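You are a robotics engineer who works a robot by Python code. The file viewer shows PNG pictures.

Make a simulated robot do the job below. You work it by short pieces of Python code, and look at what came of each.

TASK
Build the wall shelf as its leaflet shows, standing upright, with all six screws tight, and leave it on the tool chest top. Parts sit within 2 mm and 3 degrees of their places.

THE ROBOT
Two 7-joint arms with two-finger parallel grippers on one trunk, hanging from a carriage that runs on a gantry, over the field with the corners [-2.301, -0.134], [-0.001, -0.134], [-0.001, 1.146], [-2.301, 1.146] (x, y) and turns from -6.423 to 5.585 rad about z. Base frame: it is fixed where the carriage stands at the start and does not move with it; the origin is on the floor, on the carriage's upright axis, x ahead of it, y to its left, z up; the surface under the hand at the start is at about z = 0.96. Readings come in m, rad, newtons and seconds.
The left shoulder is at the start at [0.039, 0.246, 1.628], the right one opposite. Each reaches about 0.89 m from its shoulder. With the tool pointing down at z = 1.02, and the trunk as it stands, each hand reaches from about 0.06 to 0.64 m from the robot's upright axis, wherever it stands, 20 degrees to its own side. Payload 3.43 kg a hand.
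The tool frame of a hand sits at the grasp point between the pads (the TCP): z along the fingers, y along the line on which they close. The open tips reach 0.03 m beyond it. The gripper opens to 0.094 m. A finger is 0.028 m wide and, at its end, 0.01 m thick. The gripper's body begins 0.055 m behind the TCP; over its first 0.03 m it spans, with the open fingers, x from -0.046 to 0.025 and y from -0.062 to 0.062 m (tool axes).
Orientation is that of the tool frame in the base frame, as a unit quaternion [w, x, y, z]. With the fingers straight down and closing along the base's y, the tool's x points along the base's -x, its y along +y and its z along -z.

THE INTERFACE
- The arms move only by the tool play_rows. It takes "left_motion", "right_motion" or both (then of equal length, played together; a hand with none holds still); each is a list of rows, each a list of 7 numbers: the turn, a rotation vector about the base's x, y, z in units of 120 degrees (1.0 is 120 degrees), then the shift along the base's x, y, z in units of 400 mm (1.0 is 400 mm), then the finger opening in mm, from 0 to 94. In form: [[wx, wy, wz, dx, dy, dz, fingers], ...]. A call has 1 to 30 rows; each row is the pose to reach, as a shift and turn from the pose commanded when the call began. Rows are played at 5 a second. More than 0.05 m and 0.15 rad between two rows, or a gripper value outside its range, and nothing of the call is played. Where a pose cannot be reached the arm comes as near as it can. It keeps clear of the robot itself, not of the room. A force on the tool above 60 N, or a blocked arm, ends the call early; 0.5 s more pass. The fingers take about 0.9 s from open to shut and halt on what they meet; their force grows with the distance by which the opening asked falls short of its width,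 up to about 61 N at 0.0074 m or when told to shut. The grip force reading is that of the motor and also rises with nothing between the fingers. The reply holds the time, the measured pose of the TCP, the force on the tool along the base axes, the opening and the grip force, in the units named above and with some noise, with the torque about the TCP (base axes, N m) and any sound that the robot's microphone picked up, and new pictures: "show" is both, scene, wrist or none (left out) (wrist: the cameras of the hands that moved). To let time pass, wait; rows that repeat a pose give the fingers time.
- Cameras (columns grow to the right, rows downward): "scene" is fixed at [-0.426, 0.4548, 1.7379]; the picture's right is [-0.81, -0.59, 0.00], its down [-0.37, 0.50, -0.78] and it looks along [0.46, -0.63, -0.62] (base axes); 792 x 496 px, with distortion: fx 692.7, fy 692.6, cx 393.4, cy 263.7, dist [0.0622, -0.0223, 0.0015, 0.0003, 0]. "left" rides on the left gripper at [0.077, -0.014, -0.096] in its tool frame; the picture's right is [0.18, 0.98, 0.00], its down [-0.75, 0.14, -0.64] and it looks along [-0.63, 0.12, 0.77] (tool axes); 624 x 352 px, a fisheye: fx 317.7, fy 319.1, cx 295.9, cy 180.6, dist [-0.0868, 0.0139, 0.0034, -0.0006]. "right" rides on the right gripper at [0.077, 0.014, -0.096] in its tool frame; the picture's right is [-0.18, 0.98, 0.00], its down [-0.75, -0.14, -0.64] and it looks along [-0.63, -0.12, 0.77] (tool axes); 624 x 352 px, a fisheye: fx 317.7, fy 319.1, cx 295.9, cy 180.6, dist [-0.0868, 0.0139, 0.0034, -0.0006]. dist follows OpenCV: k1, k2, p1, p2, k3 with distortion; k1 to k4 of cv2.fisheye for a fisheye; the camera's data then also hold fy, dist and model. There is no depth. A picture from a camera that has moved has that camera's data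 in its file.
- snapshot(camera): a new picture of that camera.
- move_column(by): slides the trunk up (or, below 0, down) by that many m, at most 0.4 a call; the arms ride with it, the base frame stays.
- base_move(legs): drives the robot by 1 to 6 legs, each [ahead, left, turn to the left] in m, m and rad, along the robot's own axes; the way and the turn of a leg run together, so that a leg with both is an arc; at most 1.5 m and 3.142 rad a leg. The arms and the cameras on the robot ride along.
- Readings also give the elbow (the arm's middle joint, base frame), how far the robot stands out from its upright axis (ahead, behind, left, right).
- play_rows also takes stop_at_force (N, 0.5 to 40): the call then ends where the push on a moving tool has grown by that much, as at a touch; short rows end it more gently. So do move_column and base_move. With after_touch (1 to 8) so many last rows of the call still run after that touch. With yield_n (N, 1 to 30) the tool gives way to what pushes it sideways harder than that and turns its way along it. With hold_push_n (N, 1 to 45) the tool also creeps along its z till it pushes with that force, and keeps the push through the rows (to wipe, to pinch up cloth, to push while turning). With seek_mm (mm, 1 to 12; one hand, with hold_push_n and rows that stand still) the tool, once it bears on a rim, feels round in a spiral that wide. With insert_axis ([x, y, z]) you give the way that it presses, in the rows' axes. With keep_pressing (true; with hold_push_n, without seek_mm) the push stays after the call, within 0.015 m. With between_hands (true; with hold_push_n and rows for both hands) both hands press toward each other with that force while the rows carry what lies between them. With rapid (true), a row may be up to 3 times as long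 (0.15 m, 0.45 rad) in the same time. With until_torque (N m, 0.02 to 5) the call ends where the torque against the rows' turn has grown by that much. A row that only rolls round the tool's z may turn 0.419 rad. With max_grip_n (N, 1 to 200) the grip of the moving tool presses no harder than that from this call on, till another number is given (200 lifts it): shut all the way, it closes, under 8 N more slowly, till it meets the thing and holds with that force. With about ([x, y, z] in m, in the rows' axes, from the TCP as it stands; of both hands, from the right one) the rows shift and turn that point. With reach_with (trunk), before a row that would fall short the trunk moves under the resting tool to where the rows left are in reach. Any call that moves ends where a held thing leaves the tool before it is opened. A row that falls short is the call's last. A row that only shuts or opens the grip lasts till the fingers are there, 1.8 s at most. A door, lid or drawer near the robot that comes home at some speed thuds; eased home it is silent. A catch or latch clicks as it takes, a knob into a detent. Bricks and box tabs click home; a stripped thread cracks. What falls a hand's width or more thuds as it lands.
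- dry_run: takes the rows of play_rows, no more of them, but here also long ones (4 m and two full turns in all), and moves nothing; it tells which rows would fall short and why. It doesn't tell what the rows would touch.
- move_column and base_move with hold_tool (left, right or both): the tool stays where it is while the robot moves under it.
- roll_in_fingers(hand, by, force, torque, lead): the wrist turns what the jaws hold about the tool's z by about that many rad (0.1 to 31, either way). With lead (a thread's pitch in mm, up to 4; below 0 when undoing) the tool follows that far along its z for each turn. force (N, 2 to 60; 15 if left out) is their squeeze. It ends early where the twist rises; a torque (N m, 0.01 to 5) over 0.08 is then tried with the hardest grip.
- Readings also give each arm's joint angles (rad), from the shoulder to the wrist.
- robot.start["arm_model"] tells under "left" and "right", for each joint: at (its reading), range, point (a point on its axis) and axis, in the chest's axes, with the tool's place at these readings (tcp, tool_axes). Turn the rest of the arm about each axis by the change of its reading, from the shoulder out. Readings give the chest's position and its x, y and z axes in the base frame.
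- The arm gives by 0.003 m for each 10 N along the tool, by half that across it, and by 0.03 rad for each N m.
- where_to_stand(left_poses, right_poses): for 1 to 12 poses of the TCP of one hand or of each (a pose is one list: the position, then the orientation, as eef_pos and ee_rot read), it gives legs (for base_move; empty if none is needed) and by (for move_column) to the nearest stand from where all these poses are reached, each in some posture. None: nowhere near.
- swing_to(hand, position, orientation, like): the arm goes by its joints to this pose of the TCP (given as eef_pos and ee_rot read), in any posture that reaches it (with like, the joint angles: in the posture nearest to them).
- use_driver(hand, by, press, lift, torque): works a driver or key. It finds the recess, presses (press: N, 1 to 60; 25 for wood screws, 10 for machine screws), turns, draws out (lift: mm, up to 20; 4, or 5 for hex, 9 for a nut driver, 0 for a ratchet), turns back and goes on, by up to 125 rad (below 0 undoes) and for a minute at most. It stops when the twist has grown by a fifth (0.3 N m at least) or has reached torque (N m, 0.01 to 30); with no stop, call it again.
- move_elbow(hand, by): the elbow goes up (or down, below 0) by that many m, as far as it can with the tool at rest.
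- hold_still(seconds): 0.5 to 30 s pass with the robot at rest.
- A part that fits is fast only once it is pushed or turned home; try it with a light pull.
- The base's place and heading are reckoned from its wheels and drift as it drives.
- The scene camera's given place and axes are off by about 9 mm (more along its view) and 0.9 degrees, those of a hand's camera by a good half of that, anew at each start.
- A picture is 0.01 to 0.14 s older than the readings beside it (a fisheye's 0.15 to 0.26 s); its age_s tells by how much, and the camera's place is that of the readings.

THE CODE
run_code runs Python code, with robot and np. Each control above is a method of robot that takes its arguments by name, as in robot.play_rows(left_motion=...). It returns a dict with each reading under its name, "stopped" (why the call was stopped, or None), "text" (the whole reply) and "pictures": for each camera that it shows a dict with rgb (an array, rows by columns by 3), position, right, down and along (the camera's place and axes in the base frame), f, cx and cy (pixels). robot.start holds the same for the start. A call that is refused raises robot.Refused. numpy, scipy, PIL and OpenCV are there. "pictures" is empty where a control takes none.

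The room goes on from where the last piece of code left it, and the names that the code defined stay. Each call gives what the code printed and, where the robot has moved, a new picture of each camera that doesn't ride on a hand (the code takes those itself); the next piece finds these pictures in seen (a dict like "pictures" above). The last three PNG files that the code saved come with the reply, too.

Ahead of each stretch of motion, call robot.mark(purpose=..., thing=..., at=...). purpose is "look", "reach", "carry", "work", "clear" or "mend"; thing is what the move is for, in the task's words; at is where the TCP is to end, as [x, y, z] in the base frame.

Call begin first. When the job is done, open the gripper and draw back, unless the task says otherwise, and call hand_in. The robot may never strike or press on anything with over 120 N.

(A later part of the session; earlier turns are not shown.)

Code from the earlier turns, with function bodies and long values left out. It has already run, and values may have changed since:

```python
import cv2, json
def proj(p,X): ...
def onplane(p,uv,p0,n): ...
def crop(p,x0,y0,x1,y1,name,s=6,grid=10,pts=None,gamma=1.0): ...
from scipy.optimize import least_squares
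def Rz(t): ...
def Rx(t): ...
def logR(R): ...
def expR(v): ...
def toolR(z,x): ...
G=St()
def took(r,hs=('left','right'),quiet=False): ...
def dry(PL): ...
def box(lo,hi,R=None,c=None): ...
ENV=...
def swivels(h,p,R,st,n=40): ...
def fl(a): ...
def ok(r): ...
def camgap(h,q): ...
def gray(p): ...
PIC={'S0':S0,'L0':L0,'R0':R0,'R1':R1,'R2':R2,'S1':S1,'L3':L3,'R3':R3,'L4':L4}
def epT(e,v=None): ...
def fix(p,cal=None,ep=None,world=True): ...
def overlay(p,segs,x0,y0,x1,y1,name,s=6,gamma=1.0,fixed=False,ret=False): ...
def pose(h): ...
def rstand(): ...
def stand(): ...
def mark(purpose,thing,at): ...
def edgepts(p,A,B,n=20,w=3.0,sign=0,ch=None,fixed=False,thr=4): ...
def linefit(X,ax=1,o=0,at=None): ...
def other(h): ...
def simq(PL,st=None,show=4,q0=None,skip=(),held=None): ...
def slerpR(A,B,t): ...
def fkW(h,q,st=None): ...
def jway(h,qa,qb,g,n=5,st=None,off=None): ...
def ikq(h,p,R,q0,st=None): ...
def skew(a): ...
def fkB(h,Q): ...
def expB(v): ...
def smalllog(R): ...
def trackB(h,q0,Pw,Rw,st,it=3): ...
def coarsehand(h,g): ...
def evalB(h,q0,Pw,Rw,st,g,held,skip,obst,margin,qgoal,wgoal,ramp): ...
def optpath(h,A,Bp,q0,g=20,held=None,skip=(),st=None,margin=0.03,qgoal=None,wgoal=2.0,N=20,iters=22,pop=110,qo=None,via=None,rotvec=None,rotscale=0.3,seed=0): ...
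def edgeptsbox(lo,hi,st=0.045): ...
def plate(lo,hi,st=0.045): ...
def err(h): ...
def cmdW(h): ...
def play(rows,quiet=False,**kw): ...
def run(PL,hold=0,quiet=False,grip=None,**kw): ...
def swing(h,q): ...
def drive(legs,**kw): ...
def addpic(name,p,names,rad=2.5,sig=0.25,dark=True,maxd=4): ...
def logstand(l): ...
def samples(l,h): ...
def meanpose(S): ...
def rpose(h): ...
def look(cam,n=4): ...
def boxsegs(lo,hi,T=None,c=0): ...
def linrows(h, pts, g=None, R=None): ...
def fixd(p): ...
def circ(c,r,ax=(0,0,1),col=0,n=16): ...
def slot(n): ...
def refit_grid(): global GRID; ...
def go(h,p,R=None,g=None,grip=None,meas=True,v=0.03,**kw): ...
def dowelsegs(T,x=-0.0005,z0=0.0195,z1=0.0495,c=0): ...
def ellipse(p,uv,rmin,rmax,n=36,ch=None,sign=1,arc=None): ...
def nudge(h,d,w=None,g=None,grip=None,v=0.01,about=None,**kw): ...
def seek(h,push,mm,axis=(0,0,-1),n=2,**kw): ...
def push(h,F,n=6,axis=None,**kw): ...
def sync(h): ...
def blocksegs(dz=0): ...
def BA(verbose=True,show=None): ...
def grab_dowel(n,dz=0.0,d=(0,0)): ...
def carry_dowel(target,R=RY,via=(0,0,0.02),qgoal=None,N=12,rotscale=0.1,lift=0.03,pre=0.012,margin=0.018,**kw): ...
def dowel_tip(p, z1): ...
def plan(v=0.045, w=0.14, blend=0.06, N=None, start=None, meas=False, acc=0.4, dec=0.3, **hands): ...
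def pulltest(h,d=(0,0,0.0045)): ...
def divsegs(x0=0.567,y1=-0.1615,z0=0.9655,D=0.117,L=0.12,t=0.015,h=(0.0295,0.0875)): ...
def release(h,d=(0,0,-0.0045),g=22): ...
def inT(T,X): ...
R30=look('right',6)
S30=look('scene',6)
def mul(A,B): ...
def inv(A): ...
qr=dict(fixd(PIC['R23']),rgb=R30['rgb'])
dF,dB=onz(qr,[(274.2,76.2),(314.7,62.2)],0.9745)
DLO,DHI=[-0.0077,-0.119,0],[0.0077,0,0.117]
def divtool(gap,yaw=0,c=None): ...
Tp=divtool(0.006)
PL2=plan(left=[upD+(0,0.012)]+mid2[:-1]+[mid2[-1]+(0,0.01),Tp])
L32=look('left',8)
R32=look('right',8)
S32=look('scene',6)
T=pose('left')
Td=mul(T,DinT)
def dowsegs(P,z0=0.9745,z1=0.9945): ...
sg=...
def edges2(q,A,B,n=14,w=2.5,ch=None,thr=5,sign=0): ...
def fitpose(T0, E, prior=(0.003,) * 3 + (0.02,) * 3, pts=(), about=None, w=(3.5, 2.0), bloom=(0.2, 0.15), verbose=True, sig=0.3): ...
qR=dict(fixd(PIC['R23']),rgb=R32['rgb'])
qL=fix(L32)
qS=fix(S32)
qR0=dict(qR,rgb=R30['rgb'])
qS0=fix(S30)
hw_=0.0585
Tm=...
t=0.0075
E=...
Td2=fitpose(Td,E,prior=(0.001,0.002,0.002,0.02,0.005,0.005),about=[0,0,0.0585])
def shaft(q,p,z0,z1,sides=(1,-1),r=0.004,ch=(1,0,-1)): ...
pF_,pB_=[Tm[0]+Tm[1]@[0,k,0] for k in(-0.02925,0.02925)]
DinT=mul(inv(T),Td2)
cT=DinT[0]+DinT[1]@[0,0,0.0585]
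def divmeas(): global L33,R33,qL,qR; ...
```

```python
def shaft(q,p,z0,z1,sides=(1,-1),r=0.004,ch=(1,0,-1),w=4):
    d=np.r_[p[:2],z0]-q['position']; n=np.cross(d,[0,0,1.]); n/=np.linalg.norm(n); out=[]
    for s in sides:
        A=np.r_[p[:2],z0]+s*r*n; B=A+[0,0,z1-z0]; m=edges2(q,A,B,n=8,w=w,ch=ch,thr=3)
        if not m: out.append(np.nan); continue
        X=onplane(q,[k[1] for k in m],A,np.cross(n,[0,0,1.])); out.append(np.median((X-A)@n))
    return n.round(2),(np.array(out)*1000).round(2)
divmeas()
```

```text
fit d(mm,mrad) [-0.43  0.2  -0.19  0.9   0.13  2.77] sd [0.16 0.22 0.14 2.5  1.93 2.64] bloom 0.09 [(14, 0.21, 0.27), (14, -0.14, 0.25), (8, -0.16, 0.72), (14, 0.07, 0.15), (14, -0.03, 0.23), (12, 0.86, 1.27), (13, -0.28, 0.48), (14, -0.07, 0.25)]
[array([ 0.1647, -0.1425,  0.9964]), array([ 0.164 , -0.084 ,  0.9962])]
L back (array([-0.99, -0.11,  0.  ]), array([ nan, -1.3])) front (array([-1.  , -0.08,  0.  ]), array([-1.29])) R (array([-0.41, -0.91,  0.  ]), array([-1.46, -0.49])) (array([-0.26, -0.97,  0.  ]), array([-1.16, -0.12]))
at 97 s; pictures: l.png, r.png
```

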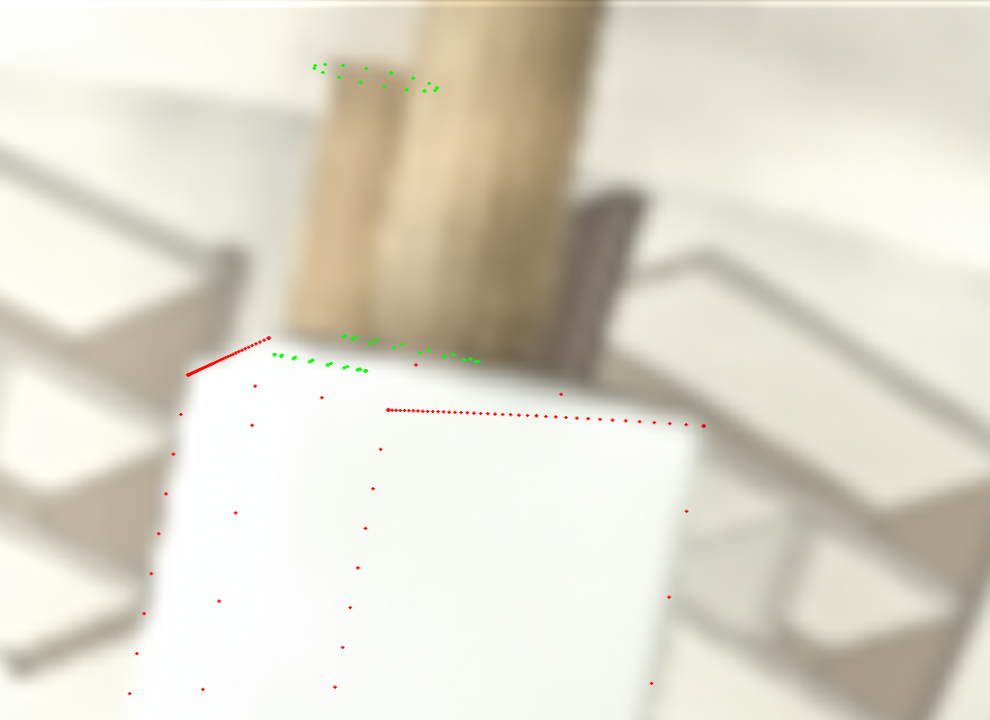

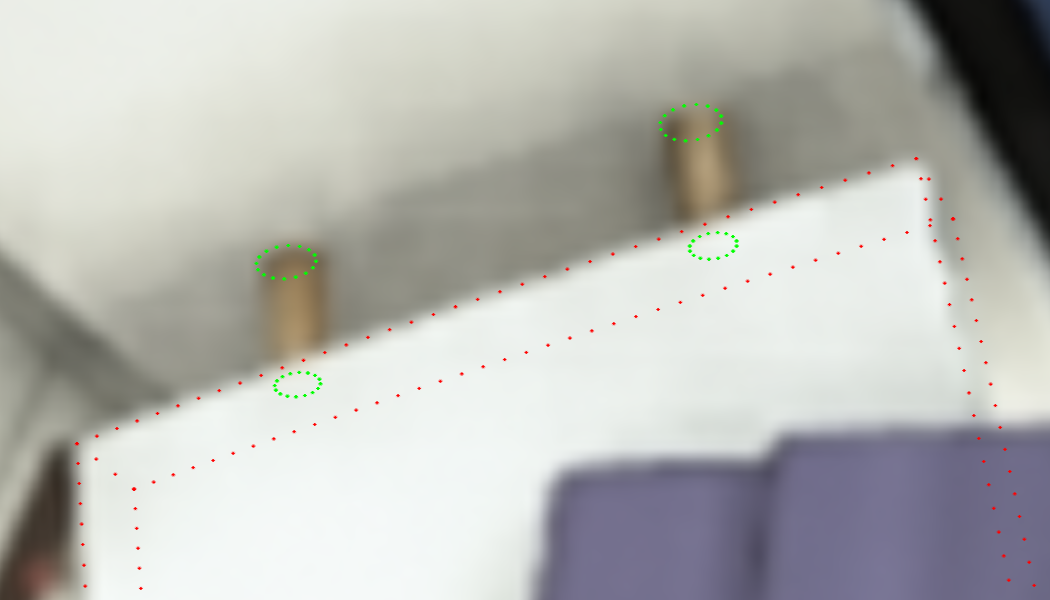

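```python
r=ok(nudge('left',[0.0012,0.0004,-0.0005],hold=2)); divmeas()
```

```text
t 97.6 stopped: None
  > left_mean force: [0.07, 0.17, -1.1]
  > right_mean force: [0.32, -0.06, -0.26]
  > left joints allow a turn about the tool's z of: [3.665, -3.142]
  > stops so far: 1
  left p [0.1662, -0.0783, 1.0524] F [-0.9, -0.5, -1.1] T [0.06, -0.04, 0.01] open 0.0188 gf 61.3 q [-0.489, 0.374, -0.89, 1.504, 0.956, 0.258, 0.424] el [0.3359, 0.2772, 1.3317]
  pose left [ 0.1661 -0.0779  1.0522] err [ 1.  -0.3 -0.1  0.6  2.4  0.5]
fit d(mm,mrad) [-0.57  1.01 -0.4   4.71 -0.67  5.72] sd [0.11 0.24 0.16 2.78 2.2  1.95] bloom 0.12 [(14, 0.52, 0.24), (14, -0.1, 0.46), (12, -0.26, 0.61), (14, 0.09, 0.13), (14, -0.24, 0.16), (13, 0.35, 1.07), (13, -0.28, 0.25), (14, 0.04, 0.33)]
[array([ 0.166 , -0.1416,  0.996 ]), array([ 0.1651, -0.0831,  0.996 ])]
L back (array([-0.99, -0.11,  0.  ]), array([1.31, 0.62])) front (array([-1.  , -0.08,  0.  ]), array([0.88])) R (array([-0.41, -0.91,  0.  ]), array([0.4 , 1.08])) (array([-0.25, -0.97,  0.  ]), array([0.55, 1.49]))
at 98 s; pictures: scene, l.png, r.png
```

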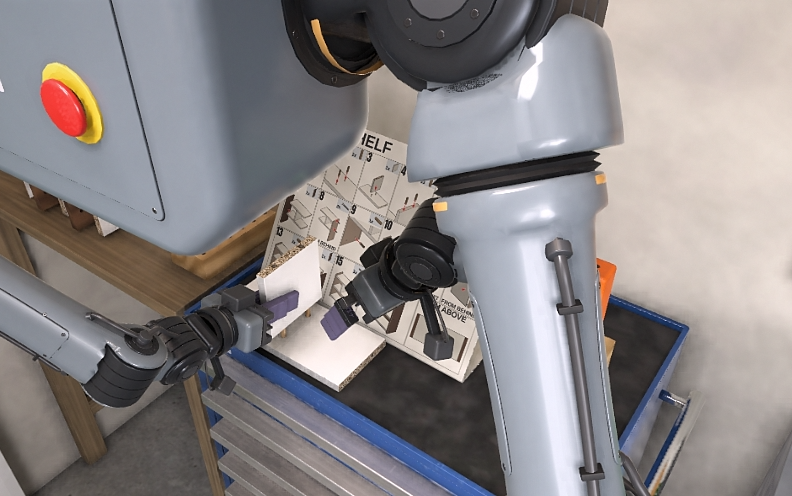

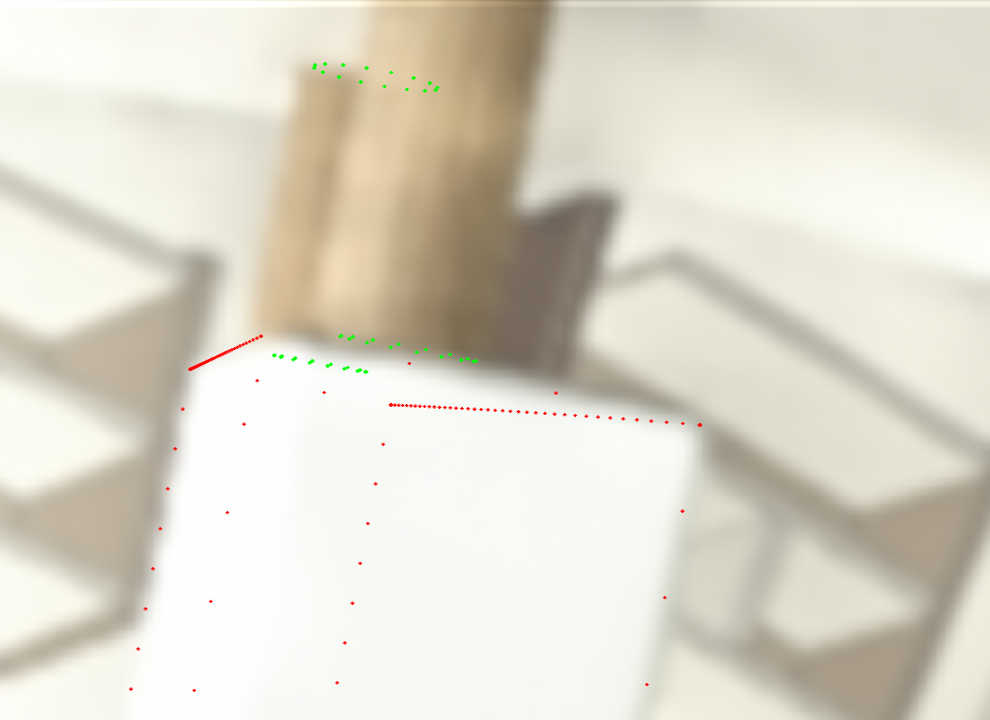

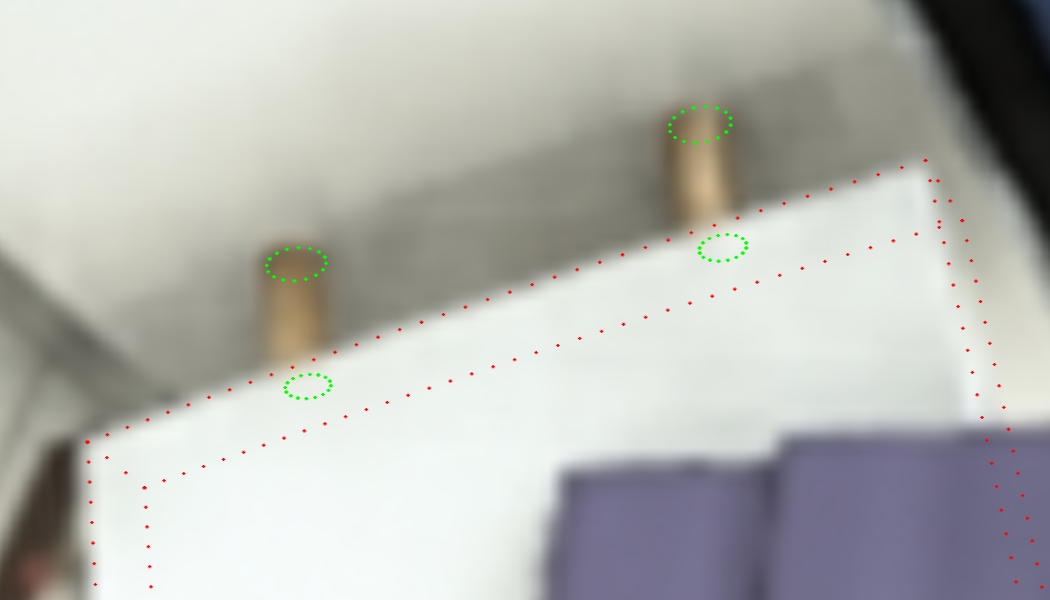

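```python
r=took(robot.hold_still(seconds=0.5),['left']); divmeas()
```

```text
t 98.1 stopped: None
  > left_mean force: [0.06, -0.09, -1.57]
  > right_mean force: [0.05, -0.25, 0.01]
  > stops so far: 1
  left p [0.1661, -0.0784, 1.0525] F [0.3, -1.5, -0.6] T [0.05, -0.02, 0.01] open 0.0188 gf 61.3 q [-0.489, 0.374, -0.89, 1.504, 0.956, 0.258, 0.424] el [0.3359, 0.2772, 1.3317]
fit d(mm,mrad) [-0.6   1.11 -0.54  6.9  -0.87  6.82] sd [0.1  0.24 0.17 2.92 2.36 1.85] bloom 0.10 [(14, 0.35, 0.26), (14, 0.03, 0.39), (11, -0.74, 0.72), (14, -0.0, 0.1), (14, -0.38, 0.13), (11, 0.2, 0.85), (13, -0.28, 0.23), (14, 0.13, 0.35)]
[array([ 0.1659, -0.1416,  0.9959]), array([ 0.1649, -0.0831,  0.996 ])]
L back (array([-0.99, -0.1 ,  0.  ]), array([1.22, 0.58])) front (array([-1.  , -0.08,  0.  ]), array([0.9])) R (array([-0.41, -0.91,  0.  ]), array([0.13, 0.8 ])) (array([-0.25, -0.97,  0.  ]), array([0.44, 1.3 ]))
at 98 s; pictures: scene, l.png, r.png
```

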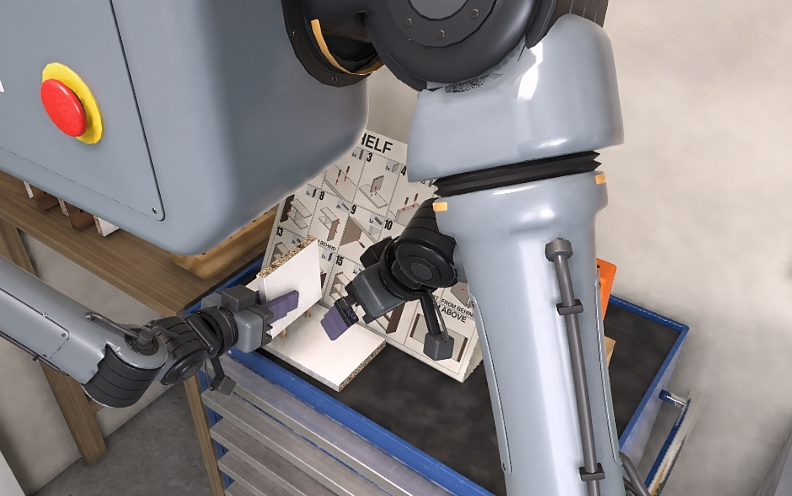

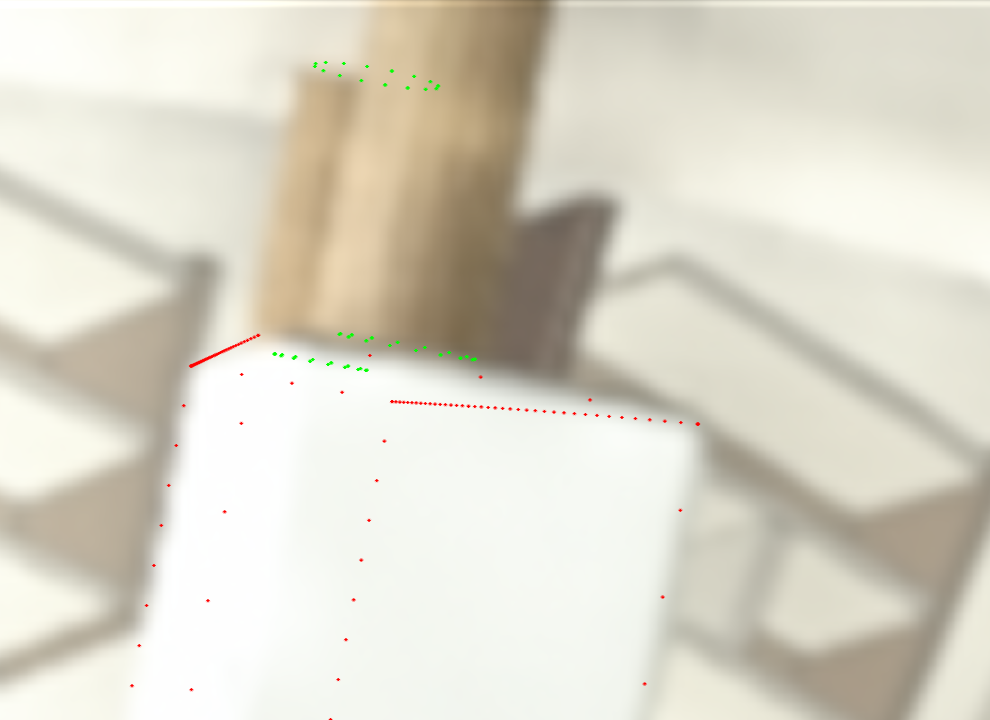

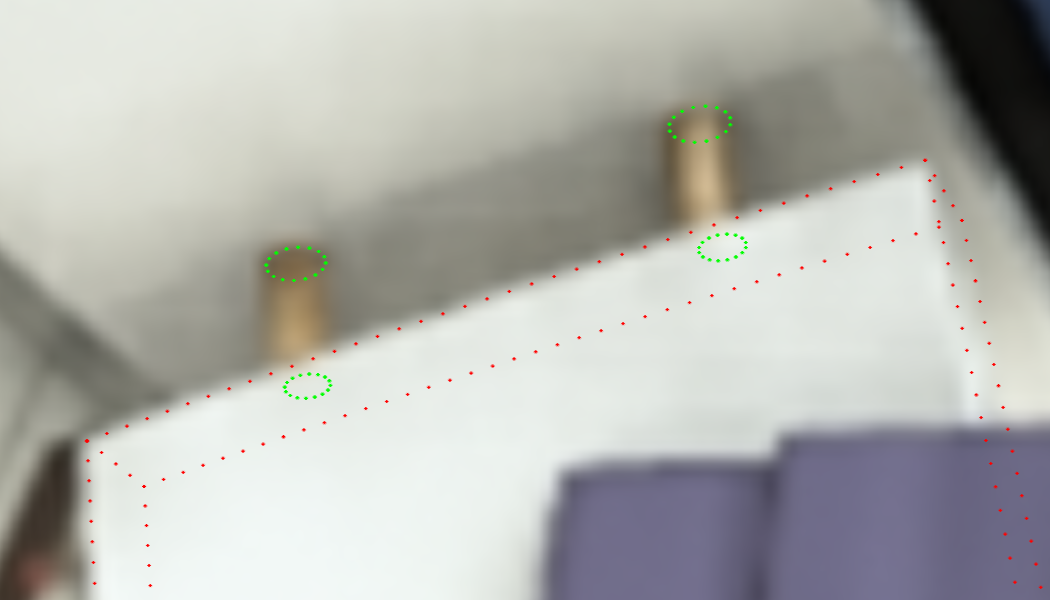

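```python
mark('work','divider',pose('left')[0]-[0,0,0.0215])
p0,_=cmdW('left'); z0=pose('left')[0][2]
r=run(linrows('left',[(p0+[-0.0005,-0.0003,-0.0008],0.002),(p0+[-0.0005,-0.0003,-0.009],0.0012)]),stop_at_force=6); print('sunk',z0-pose('left')[0][2]); divmeas()
```

```text
t 99.8 stopped: stopped in row 6 (left hand): the force on the tool changed by as much as was asked; the commanded pose now lies on the row's line, as far along as the tool got
  > left joints allow a turn about the tool's z of: [3.665, -3.142]
  > stops so far: 1
  > stopped in row 6 (left hand): the force on the tool changed by as much as was asked; the commanded pose now lies on the row's line, as far along as the tool got
  left p [0.1644, -0.0788, 1.048] F [0.3, 0.6, -0.3] T [-0.06, -0.05, 0.03] open 0.0188 gf 61.1 q [-0.483, 0.361, -0.888, 1.484, 0.956, 0.269, 0.428] el [0.3324, 0.2742, 1.3297]
  pose left [ 0.1642 -0.0782  1.0481] err [0. 0. 0. 0. 0. 0.]
sunk 0.004166623745703646
fit d(mm,mrad) [-0.39  0.4   0.06 -3.08 -0.09  3.18] sd [0.15 0.25 0.17 2.98 1.93 2.55] bloom 0.12 [(14, 0.44, 0.23), (14, -0.12, 0.41), (13, -1.09, 0.5), (14, 0.18, 0.28), (14, -0.22, 0.28), (14, 0.92, 1.26), (14, -0.32, 0.49), (14, -0.11, 0.42)]
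[array([ 0.1643, -0.1428,  0.9929]), array([ 0.1635, -0.0843,  0.9922])]
L back (array([-0.99, -0.11,  0.  ]), array([ 0.98, -0.18])) front (array([-1.  , -0.08,  0.  ]), array([-0.23])) R (array([-0.41, -0.91,  0.  ]), array([-0.55,  0.99])) (array([-0.26, -0.97,  0.  ]), array([0.04, 0.68]))
at 100 s; pictures: scene, l.png, r.png
```

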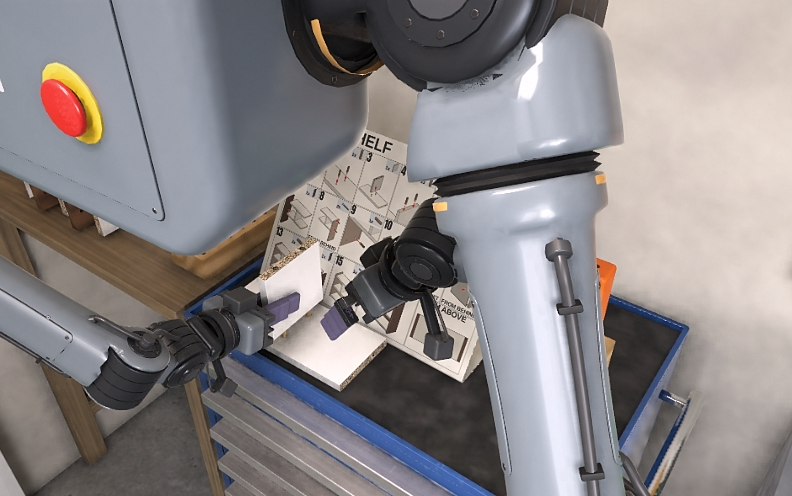

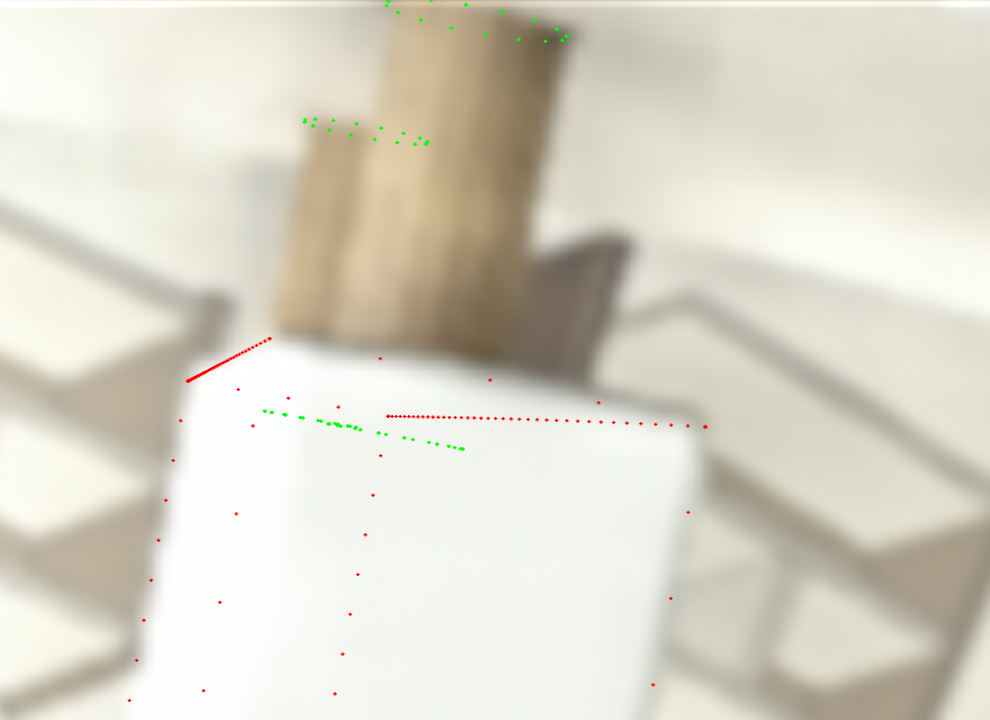

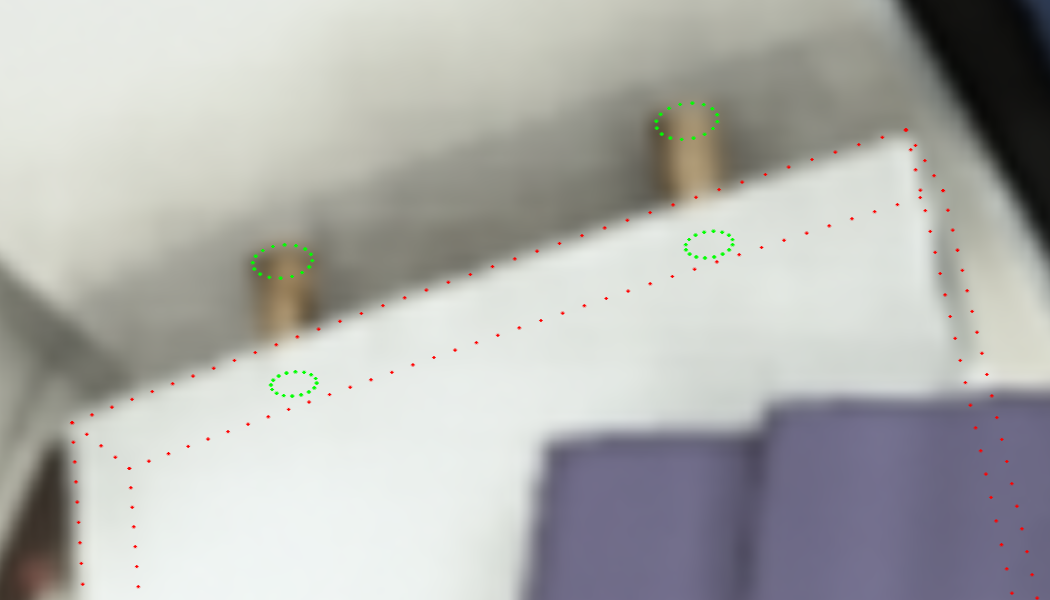

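```python
r=push('left',25,12,axis=(0,0,-1))
L34=look('left',4); R34=look('right',4); T=pose('left'); Tq=mul(T,DinT); print(Tq[0]+Tq[1]@[0,0,0.0585],np.degrees(logR(Tq[1]@Rx(np.pi/2))))
qR=dict(fixd(PIC['R23']),rgb=R34['rgb']); overlay(qR,boxsegs([-t,-0.119,0],[t,0,0.117],Tq),225,35,370,190,'r.png',7,fixed=True); crop(L34,240,0,400,110,'l.png',6,gamma=0.7)
```

```text
t 102.3 stopped: None
  > left_mean force: [-0.27, 3.99, 20.24]
  > right_mean force: [0.06, 0.1, 0.16]
  > left joints allow a turn about the tool's z of: [3.665, -3.142]
  > stops so far: 1
  left p [0.1644, -0.0784, 1.0438] F [0.1, 4.6, 20.9] T [0.12, -0.06, 0.04] open 0.0188 gf 60.9 q [-0.48, 0.347, -0.883, 1.454, 0.956, 0.29, 0.438] el [0.3282, 0.2746, 1.3309]
  moved [-0.3  0.5 -4.2] now [ 0.1639 -0.0777  1.0439]
[ 0.164  -0.1137  0.9884] [-0.7883 -0.1499  0.5798]
at 102 s; pictures: scene, r.png, l.png
```

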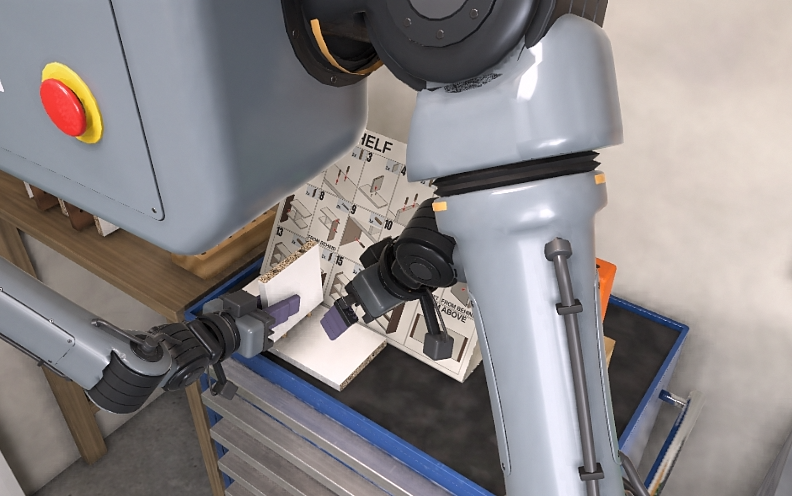

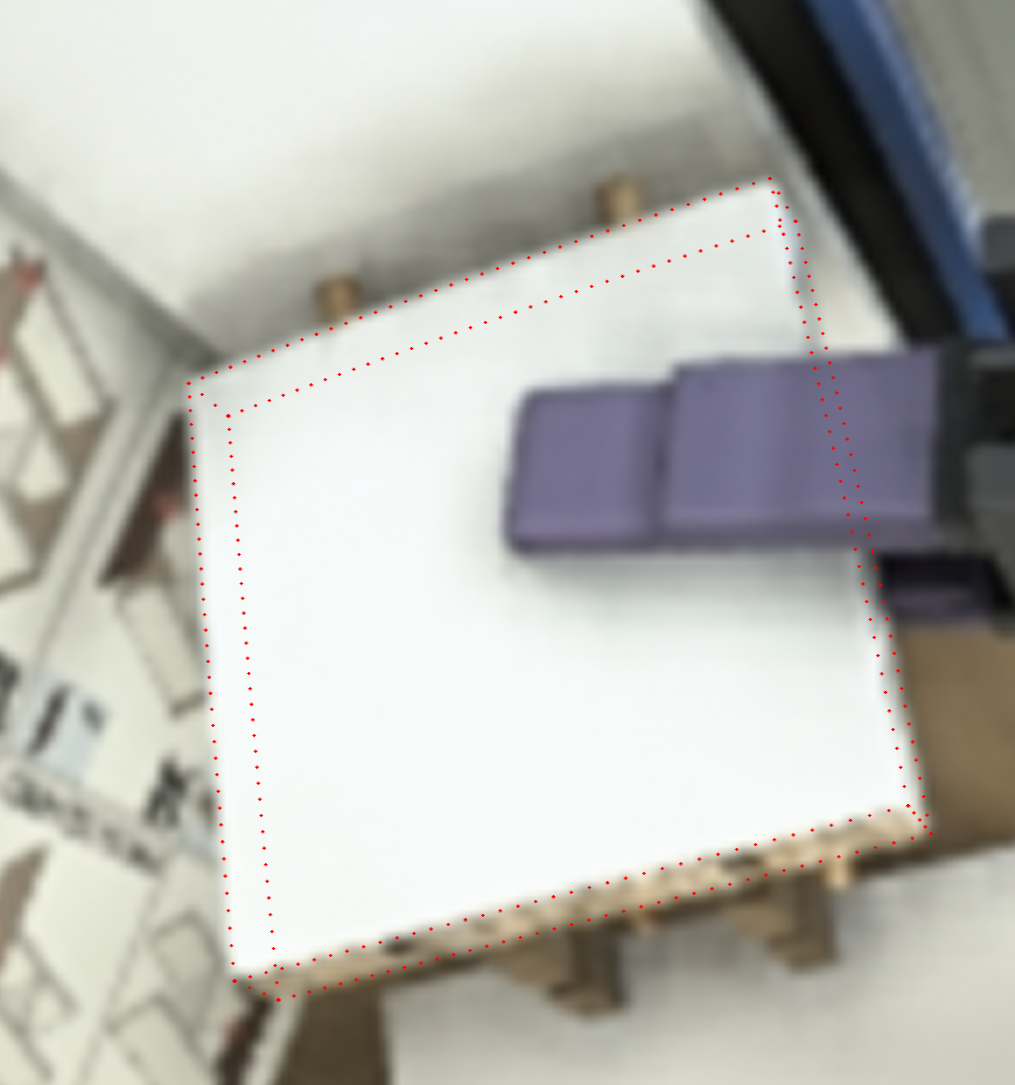

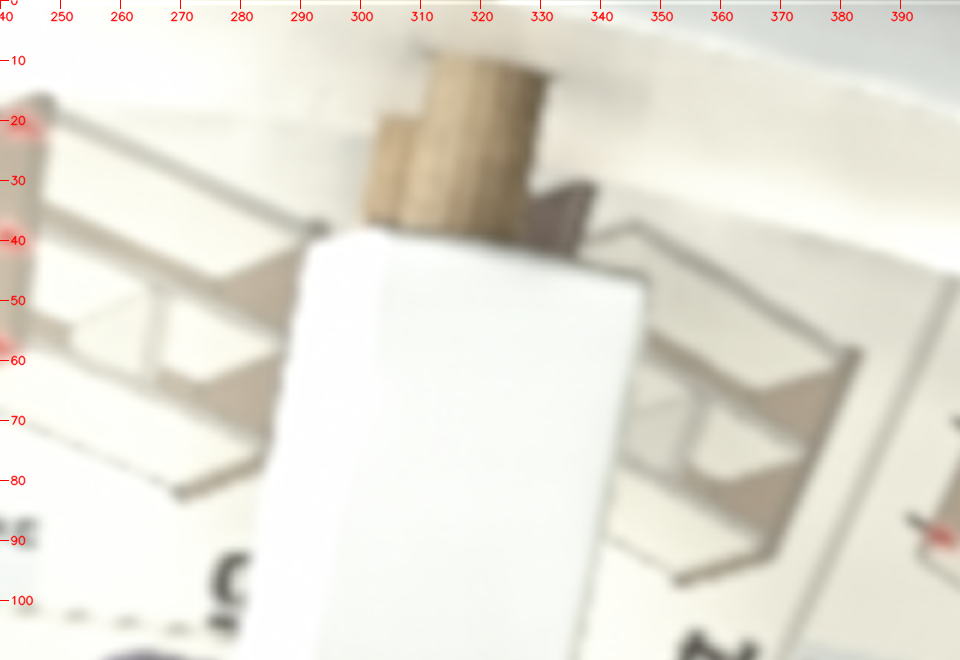

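```python
Re=epT(G.epoch)[0]
def pushturn(h,F,w,n=12,axis=(0,0,-1),**kw):
    z0=pose(h)[0]; Re=epT(G.epoch)[0]; w=Re.T@np.array(w,float)/(2*np.pi/3)
    rows=[fl(np.r_[w*min(1,(i+1)/3),0,0,0,G.grip[h]]) for i in range(n)]
    r=play({h:rows},hold_push_n=F,insert_axis=fl(Re.T@np.array(axis,float)),**kw); p=pose(h)[0]; print('  moved',((p-z0)*1000).round(1),'now',p); return r
r=pushturn('left',40,[0.025,0,0],12)
L34=look('left',4); R34=look('right',4); T=pose('left'); Tq=mul(T,DinT); print(Tq[0]+Tq[1]@[0,0,0.0585],np.degrees(logR(Tq[1]@Rx(np.pi/2))))
qR=dict(fixd(PIC['R23']),rgb=R34['rgb']); overlay(qR,boxsegs([-t,-0.119,0],[t,0,0.117],Tq),225,35,370,190,'r.png',7,fixed=True); crop(L34,240,0,400,110,'l.png',6,gamma=0.7)
```

```text
t 104.9 stopped: None
  > left_mean force: [0.44, 7.52, 37.55]
  > right_mean force: [-0.11, -0.02, -0.02]
  > left joints allow a turn about the tool's z of: [3.665, -3.142]
  > stops so far: 1
  left p [0.1638, -0.0778, 1.0402] F [-0.1, 7.1, 38.0] T [-0.35, -0.17, -0.08] open 0.0188 gf 60.4 q [-0.476, 0.339, -0.88, 1.442, 0.953, 0.291, 0.442] el [0.3247, 0.2744, 1.3256]
  moved [-0.1  0.3 -3.2] now [ 0.1638 -0.0774  1.0407]
[ 0.1639 -0.1132  0.9851] [-0.5933 -0.1305  0.7295]
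at 105 s; pictures: scene, r.png, l.png
```

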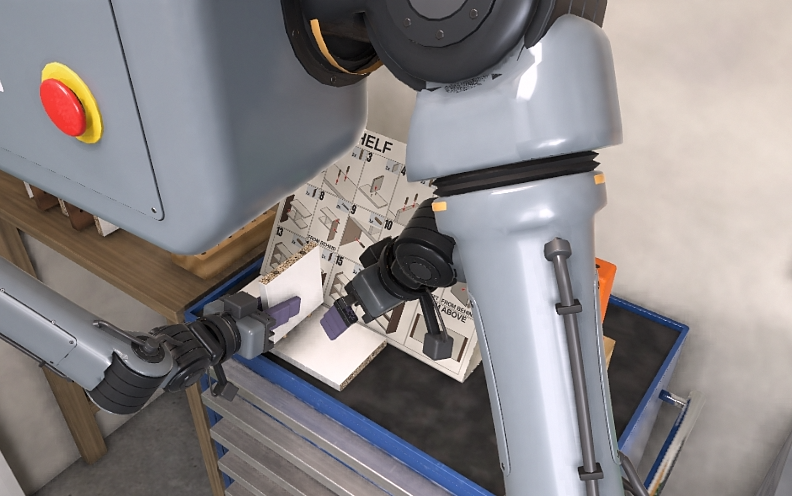

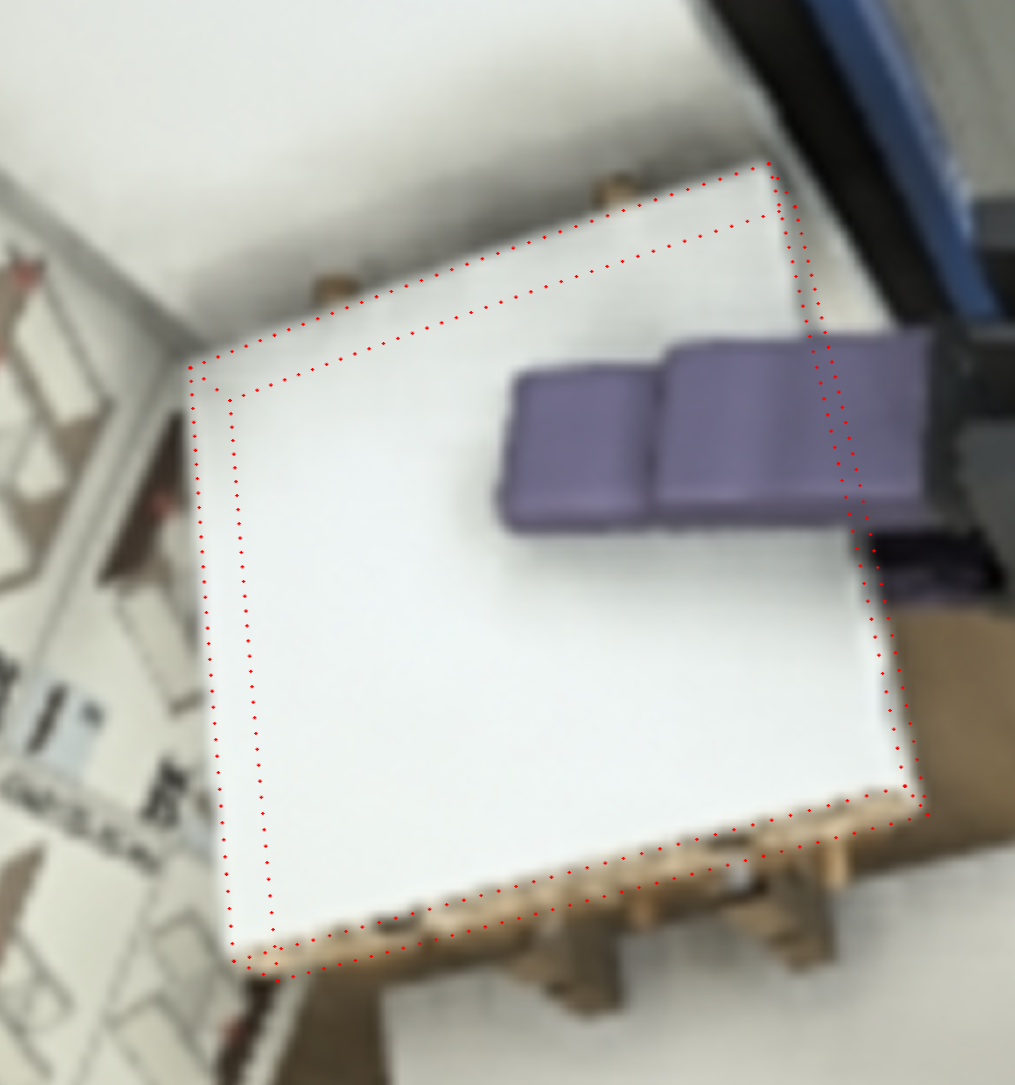

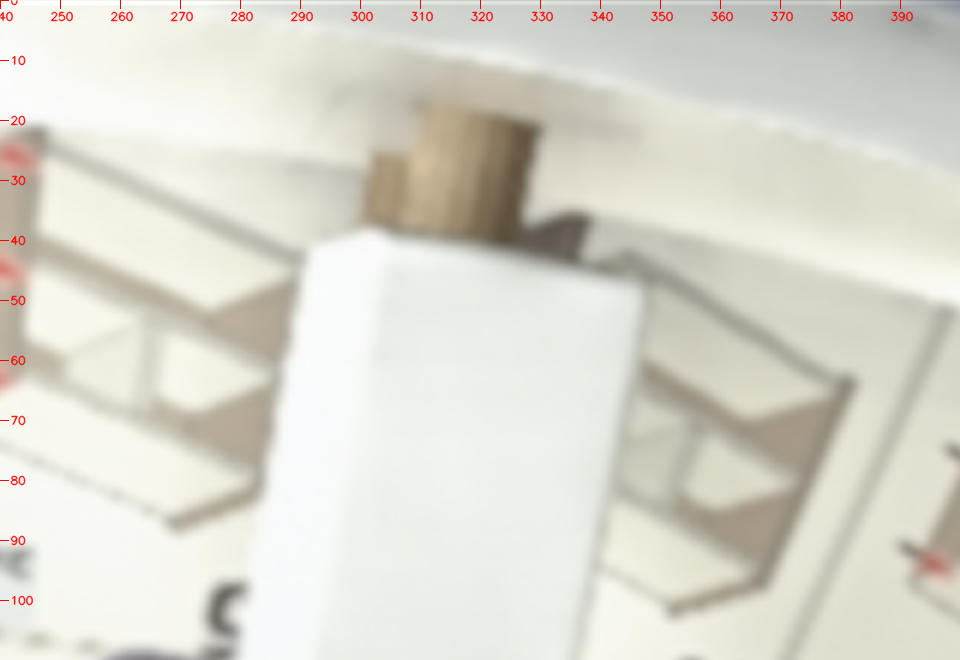

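```python
def pushturn(h,F,w=(0,0,0),d=(0,0,0),n=12,axis=(0,0,-1),**kw):
    z0=pose(h)[0]; Re=epT(G.epoch)[0]; v=np.r_[Re.T@np.array(w,float)/(2*np.pi/3),Re.T@np.array(d,float)/0.4]
    rows=[fl(np.r_[v*min(1,(i+1)/3),G.grip[h]]) for i in range(n)]
    r=play({h:rows},hold_push_n=F,insert_axis=fl(Re.T@np.array(axis,float)),**kw); p=pose(h)[0]; print('  moved',((p-z0)*1000).round(1),'now',p); return r
r=pushturn('left',43,[0.025,-0.006,-0.003],[0,0.001,0],10)
L34=look('left',4); R34=look('right',4); T=pose('left'); Tq=mul(T,DinT); print(Tq[0]+Tq[1]@[0,0,0.0585],np.degrees(logR(Tq[1]@Rx(np.pi/2))))
qR=dict(fixd(PIC['R23']),rgb=R34['rgb']); overlay(qR,boxsegs([-t,-0.119,0],[t,0,0.117],Tq),225,35,370,190,'r.png',6,fixed=True); crop(L34,240,0,400,110,'l.png',6,gamma=0.7)
```

```text
t 107.2 stopped: None
  > left_mean force: [-1.0, 6.06, 40.68]
  > right_mean force: [-0.06, 0.08, 0.06]
  > left joints allow a turn about the tool's z of: [3.665, -3.142]
  > stops so far: 1
  left p [0.164, -0.0784, 1.0375] F [-1.9, 5.3, 39.5] T [-0.33, -0.12, 0.14] open 0.0188 gf 61.2 q [-0.478, 0.349, -0.88, 1.457, 0.939, 0.264, 0.433] el [0.3283, 0.2753, 1.3302]
  moved [ 0.5 -1.  -1.9] now [ 0.1643 -0.0784  1.0388]
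[ 0.1644 -0.113   0.9824] [ 0.707  -0.1906  0.5695]
at 107 s; pictures: scene, r.png, l.png
```

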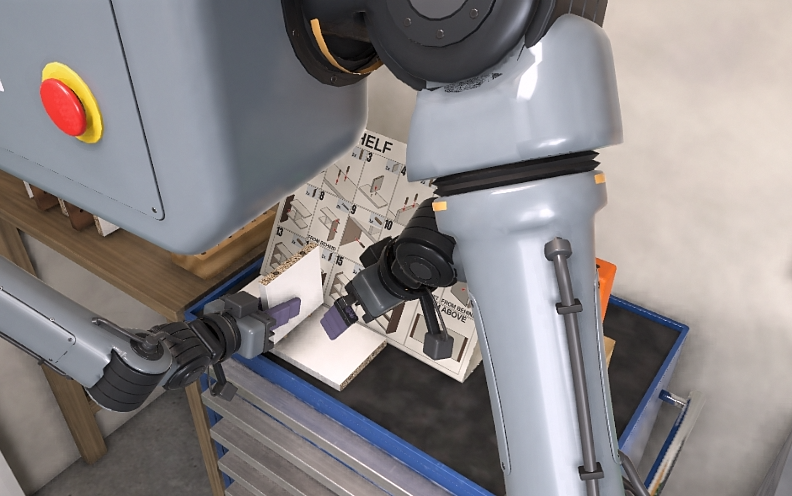

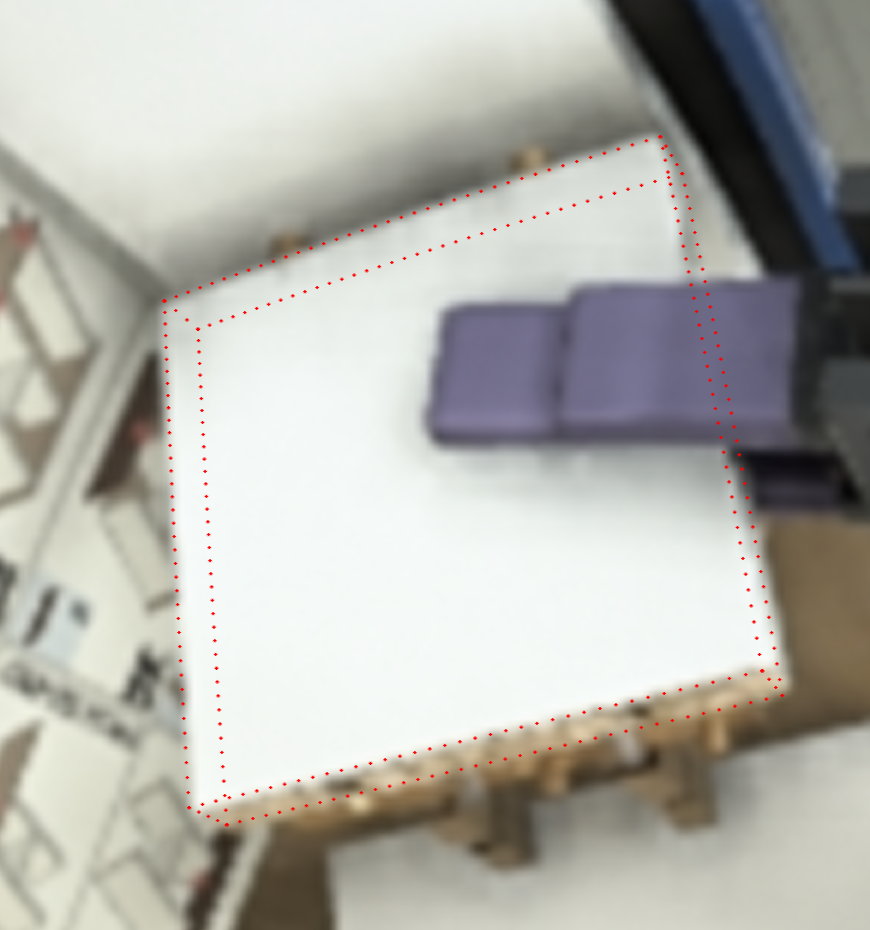

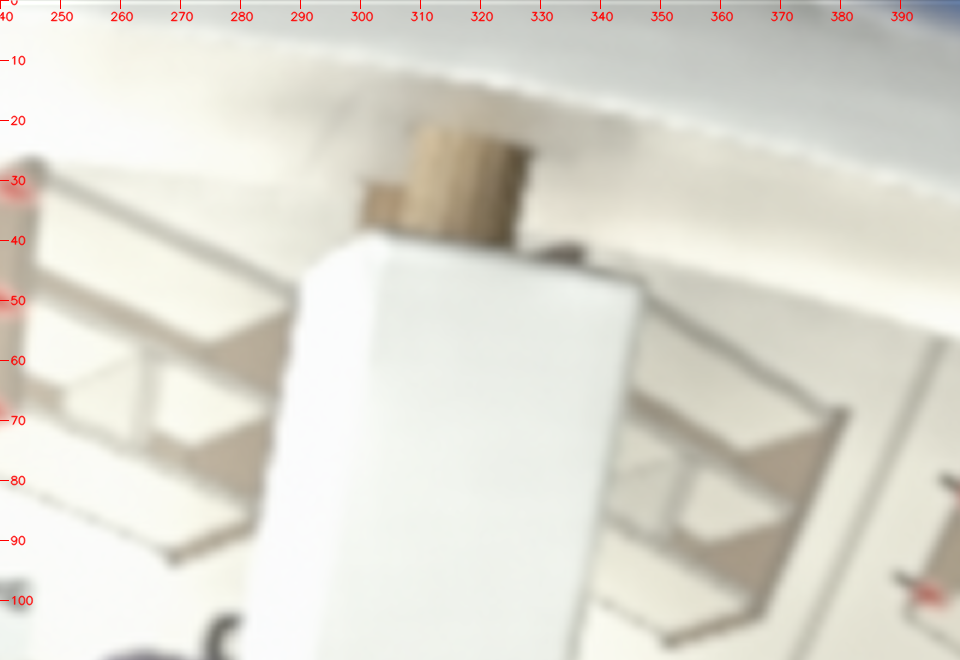

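```python
ENV['dow']=box([0.156,-0.172,0.9],[0.173,-0.053,1.104])
ztop=1.103; a=np.radians(10)
Rpr=toolR([np.sin(a),0,-np.cos(a)],[-1,0,0]); ppr=np.array([0.1645,-0.113,ztop])-Rpr@[0.004,0,0.03]
for q,mg,el in swivels('right',ppr+[0,0,0.01],Rpr,stand()): print(q,mg,el,camgap('right',q))
sync('right')
mid=optpath('right',cmdW('right'),(ppr+[0,0,0.015],Rpr),G.r['right_joint angles'],0,None,margin=0.02,N=14,rotscale=0.2,via=[0,0,0.01])
PL=plan(right=[m+(max(0,94-20*(i+1)),) for i,m in enumerate(mid)]); simq(PL,show=2); dry(PL)
```

```text
[ 0.0804 -0.2966 -1.0816  1.4323  1.1925 -1.5785 -1.6267] 0.10478582738808512 [-0.1236  0.0844  1.3159] 0.13048861917479648
[ 0.1622 -0.283  -0.697   1.3818 -1.3691 -1.553   0.5673] 0.09697766890556259 [-0.1339  0.0487  1.3179] 0.09435827257791793
[ 0.04   -0.2265 -0.7583  1.5287 -0.7142 -1.5938 -0.0531] 0.17493332569098505 [-0.1522  0.0876  1.3054] 0.08302312979927416
[ 0.0495 -0.2172 -1.0415  1.5305  0.7045 -1.5939 -1.1876] 0.184226452476304 [-0.15    0.0915  1.3057] 0.11433470993694465
[ 0.0196 -0.2021 -0.8196  1.5642 -0.4045 -1.5949 -0.306 ] 0.1993631372902041 [-0.1591  0.0953  1.3027] 0.08335886050610995
[ 0.0169 -0.1852 -0.92    1.5804  0.063  -1.595  -0.6737] 0.21618559296234818 [-0.1628  0.0984  1.3015] 0.0923136939540259
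[ 0.8925 -0.1163 -1.5795  1.4027 -1.2992 -0.6587  1.4045] 0.16691907068151646 [-0.1704 -0.1366  1.4205] 0.1717137637029135
opt cost 13.81 min clear 0.041 q end [ 0.01 -0.19 -0.87  1.59 -0.18 -1.61 -0.48]
right
  1 [-0.055 -0.051  1.156] e0.000 mg0.28 [-0.44  0.46 -0.42  2.23 -0.89 -0.9   0.24] el[-0.39  0.22  1.34] key 0.126 oth0.14 cg0.138 
  3 [-0.033 -0.069  1.125] e0.000 mg0.41 [-0.37  0.39 -0.51  2.11 -0.73 -1.    0.06] el[-0.37  0.21  1.32] key 0.117 oth0.12 cg0.129 
  5 [-0.036 -0.087  1.076] e0.000 mg0.55 [-0.29  0.49 -0.76  1.97 -0.2  -0.87 -0.28] el[-0.39  0.18  1.33] chest 0.080 oth0.12 cg0.137 
  7 [-0.049 -0.097  1.044] e0.000 mg0.64 [-0.25  0.5  -0.86  1.87 -0.   -0.83 -0.48] el[-0.39  0.17  1.33] chest 0.048 oth0.13 cg0.141 
  9 [ 0.03  -0.104  1.081] e0.000 mg0.66 [-0.14  0.27 -0.89  1.85 -0.09 -1.19 -0.48] el[-0.32  0.14  1.3 ] work 0.071 oth0.07 cg0.117 
  11 [ 0.108 -0.109  1.12 ] e0.000 mg0.40 [-0.06  0.   -0.88  1.73 -0.15 -1.46 -0.49] el[-0.23  0.12  1.29] dow 0.027 oth0.05 cg0.097 
  13 [ 0.156 -0.113  1.145] e0.000 mg0.23 [ 0.   -0.17 -0.87  1.61 -0.16 -1.59 -0.5 ] el[-0.17  0.1   1.3 ] dow 0.011 oth0.07 cg0.087 
  14 [ 0.163 -0.113  1.148] e0.000 mg0.21 [ 0.01 -0.19 -0.87  1.59 -0.16 -1.61 -0.5 ] el[-0.16  0.1   1.3 ] dow 0.012 oth0.07 cg0.086 
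15 rows; dry: every row is in reach
at 107 s; pictures: scene
```

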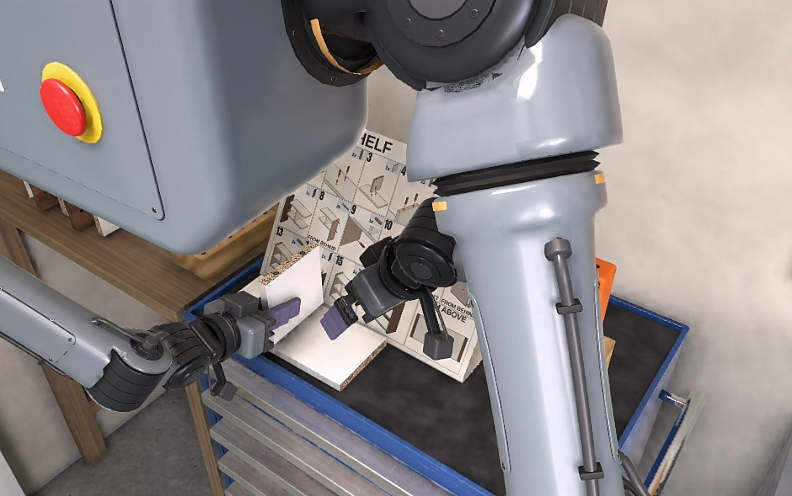

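```python
TRUNK=box([-0.06,-0.095,-0.26],[0.06,0.095,0.2])
a=np.radians(14); Rpr=toolR([np.sin(a),0,-np.cos(a)],[-1,0,0]); ppr=np.array([0.1645,-0.113,ztop])-Rpr@[0.012,0,0.03]
mid=optpath('right',cmdW('right'),(ppr+[0,0,0.015],Rpr),G.r['right_joint angles'],0,None,margin=0.02,N=12,rotscale=0.1,via=[0,0,0.01])
PL=plan(right=[m+(max(0,94-20*(i+1)),) for i,m in enumerate(mid)]); simq(PL,show=2); dry(PL)
```

```text
opt cost 4.80 min clear 0.040 q end [-0.02 -0.2  -0.81  1.61 -0.27 -1.55 -0.46]
right
  1 [-0.034 -0.047  1.174] e0.000 mg0.25 [-0.43  0.43 -0.45  2.27 -0.89 -0.95  0.25] el[-0.38  0.22  1.33] key 0.152 oth0.13 cg0.135 
  3 [-0.009 -0.054  1.158] e0.000 mg0.31 [-0.42  0.38 -0.57  2.2  -0.62 -1.01 -0.01] el[-0.37  0.22  1.33] dow 0.138 oth0.11 cg0.127 
  5 [ 0.034 -0.075  1.131] e0.000 mg0.47 [-0.22  0.34 -0.89  2.05 -0.11 -1.17 -0.34] el[-0.34  0.17  1.31] dow 0.096 oth0.07 cg0.116 
  7 [ 0.113 -0.1    1.139] e0.000 mg0.42 [-0.09  0.02 -0.87  1.81 -0.22 -1.43 -0.4 ] el[-0.23  0.13  1.29] dow 0.022 oth0.05 cg0.097 
  9 [ 0.162 -0.111  1.149] e0.000 mg0.22 [-0.03 -0.18 -0.82  1.64 -0.26 -1.54 -0.45] el[-0.17  0.11  1.3 ] dow 0.012 oth0.07 cg0.090 
  10 [ 0.169 -0.113  1.15 ] e0.000 mg0.20 [-0.02 -0.2  -0.81  1.61 -0.26 -1.55 -0.46] el[-0.16  0.11  1.3 ] dow 0.014 oth0.07 cg0.089 
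11 rows; dry: every row is in reach
at 107 s; pictures: scene
```

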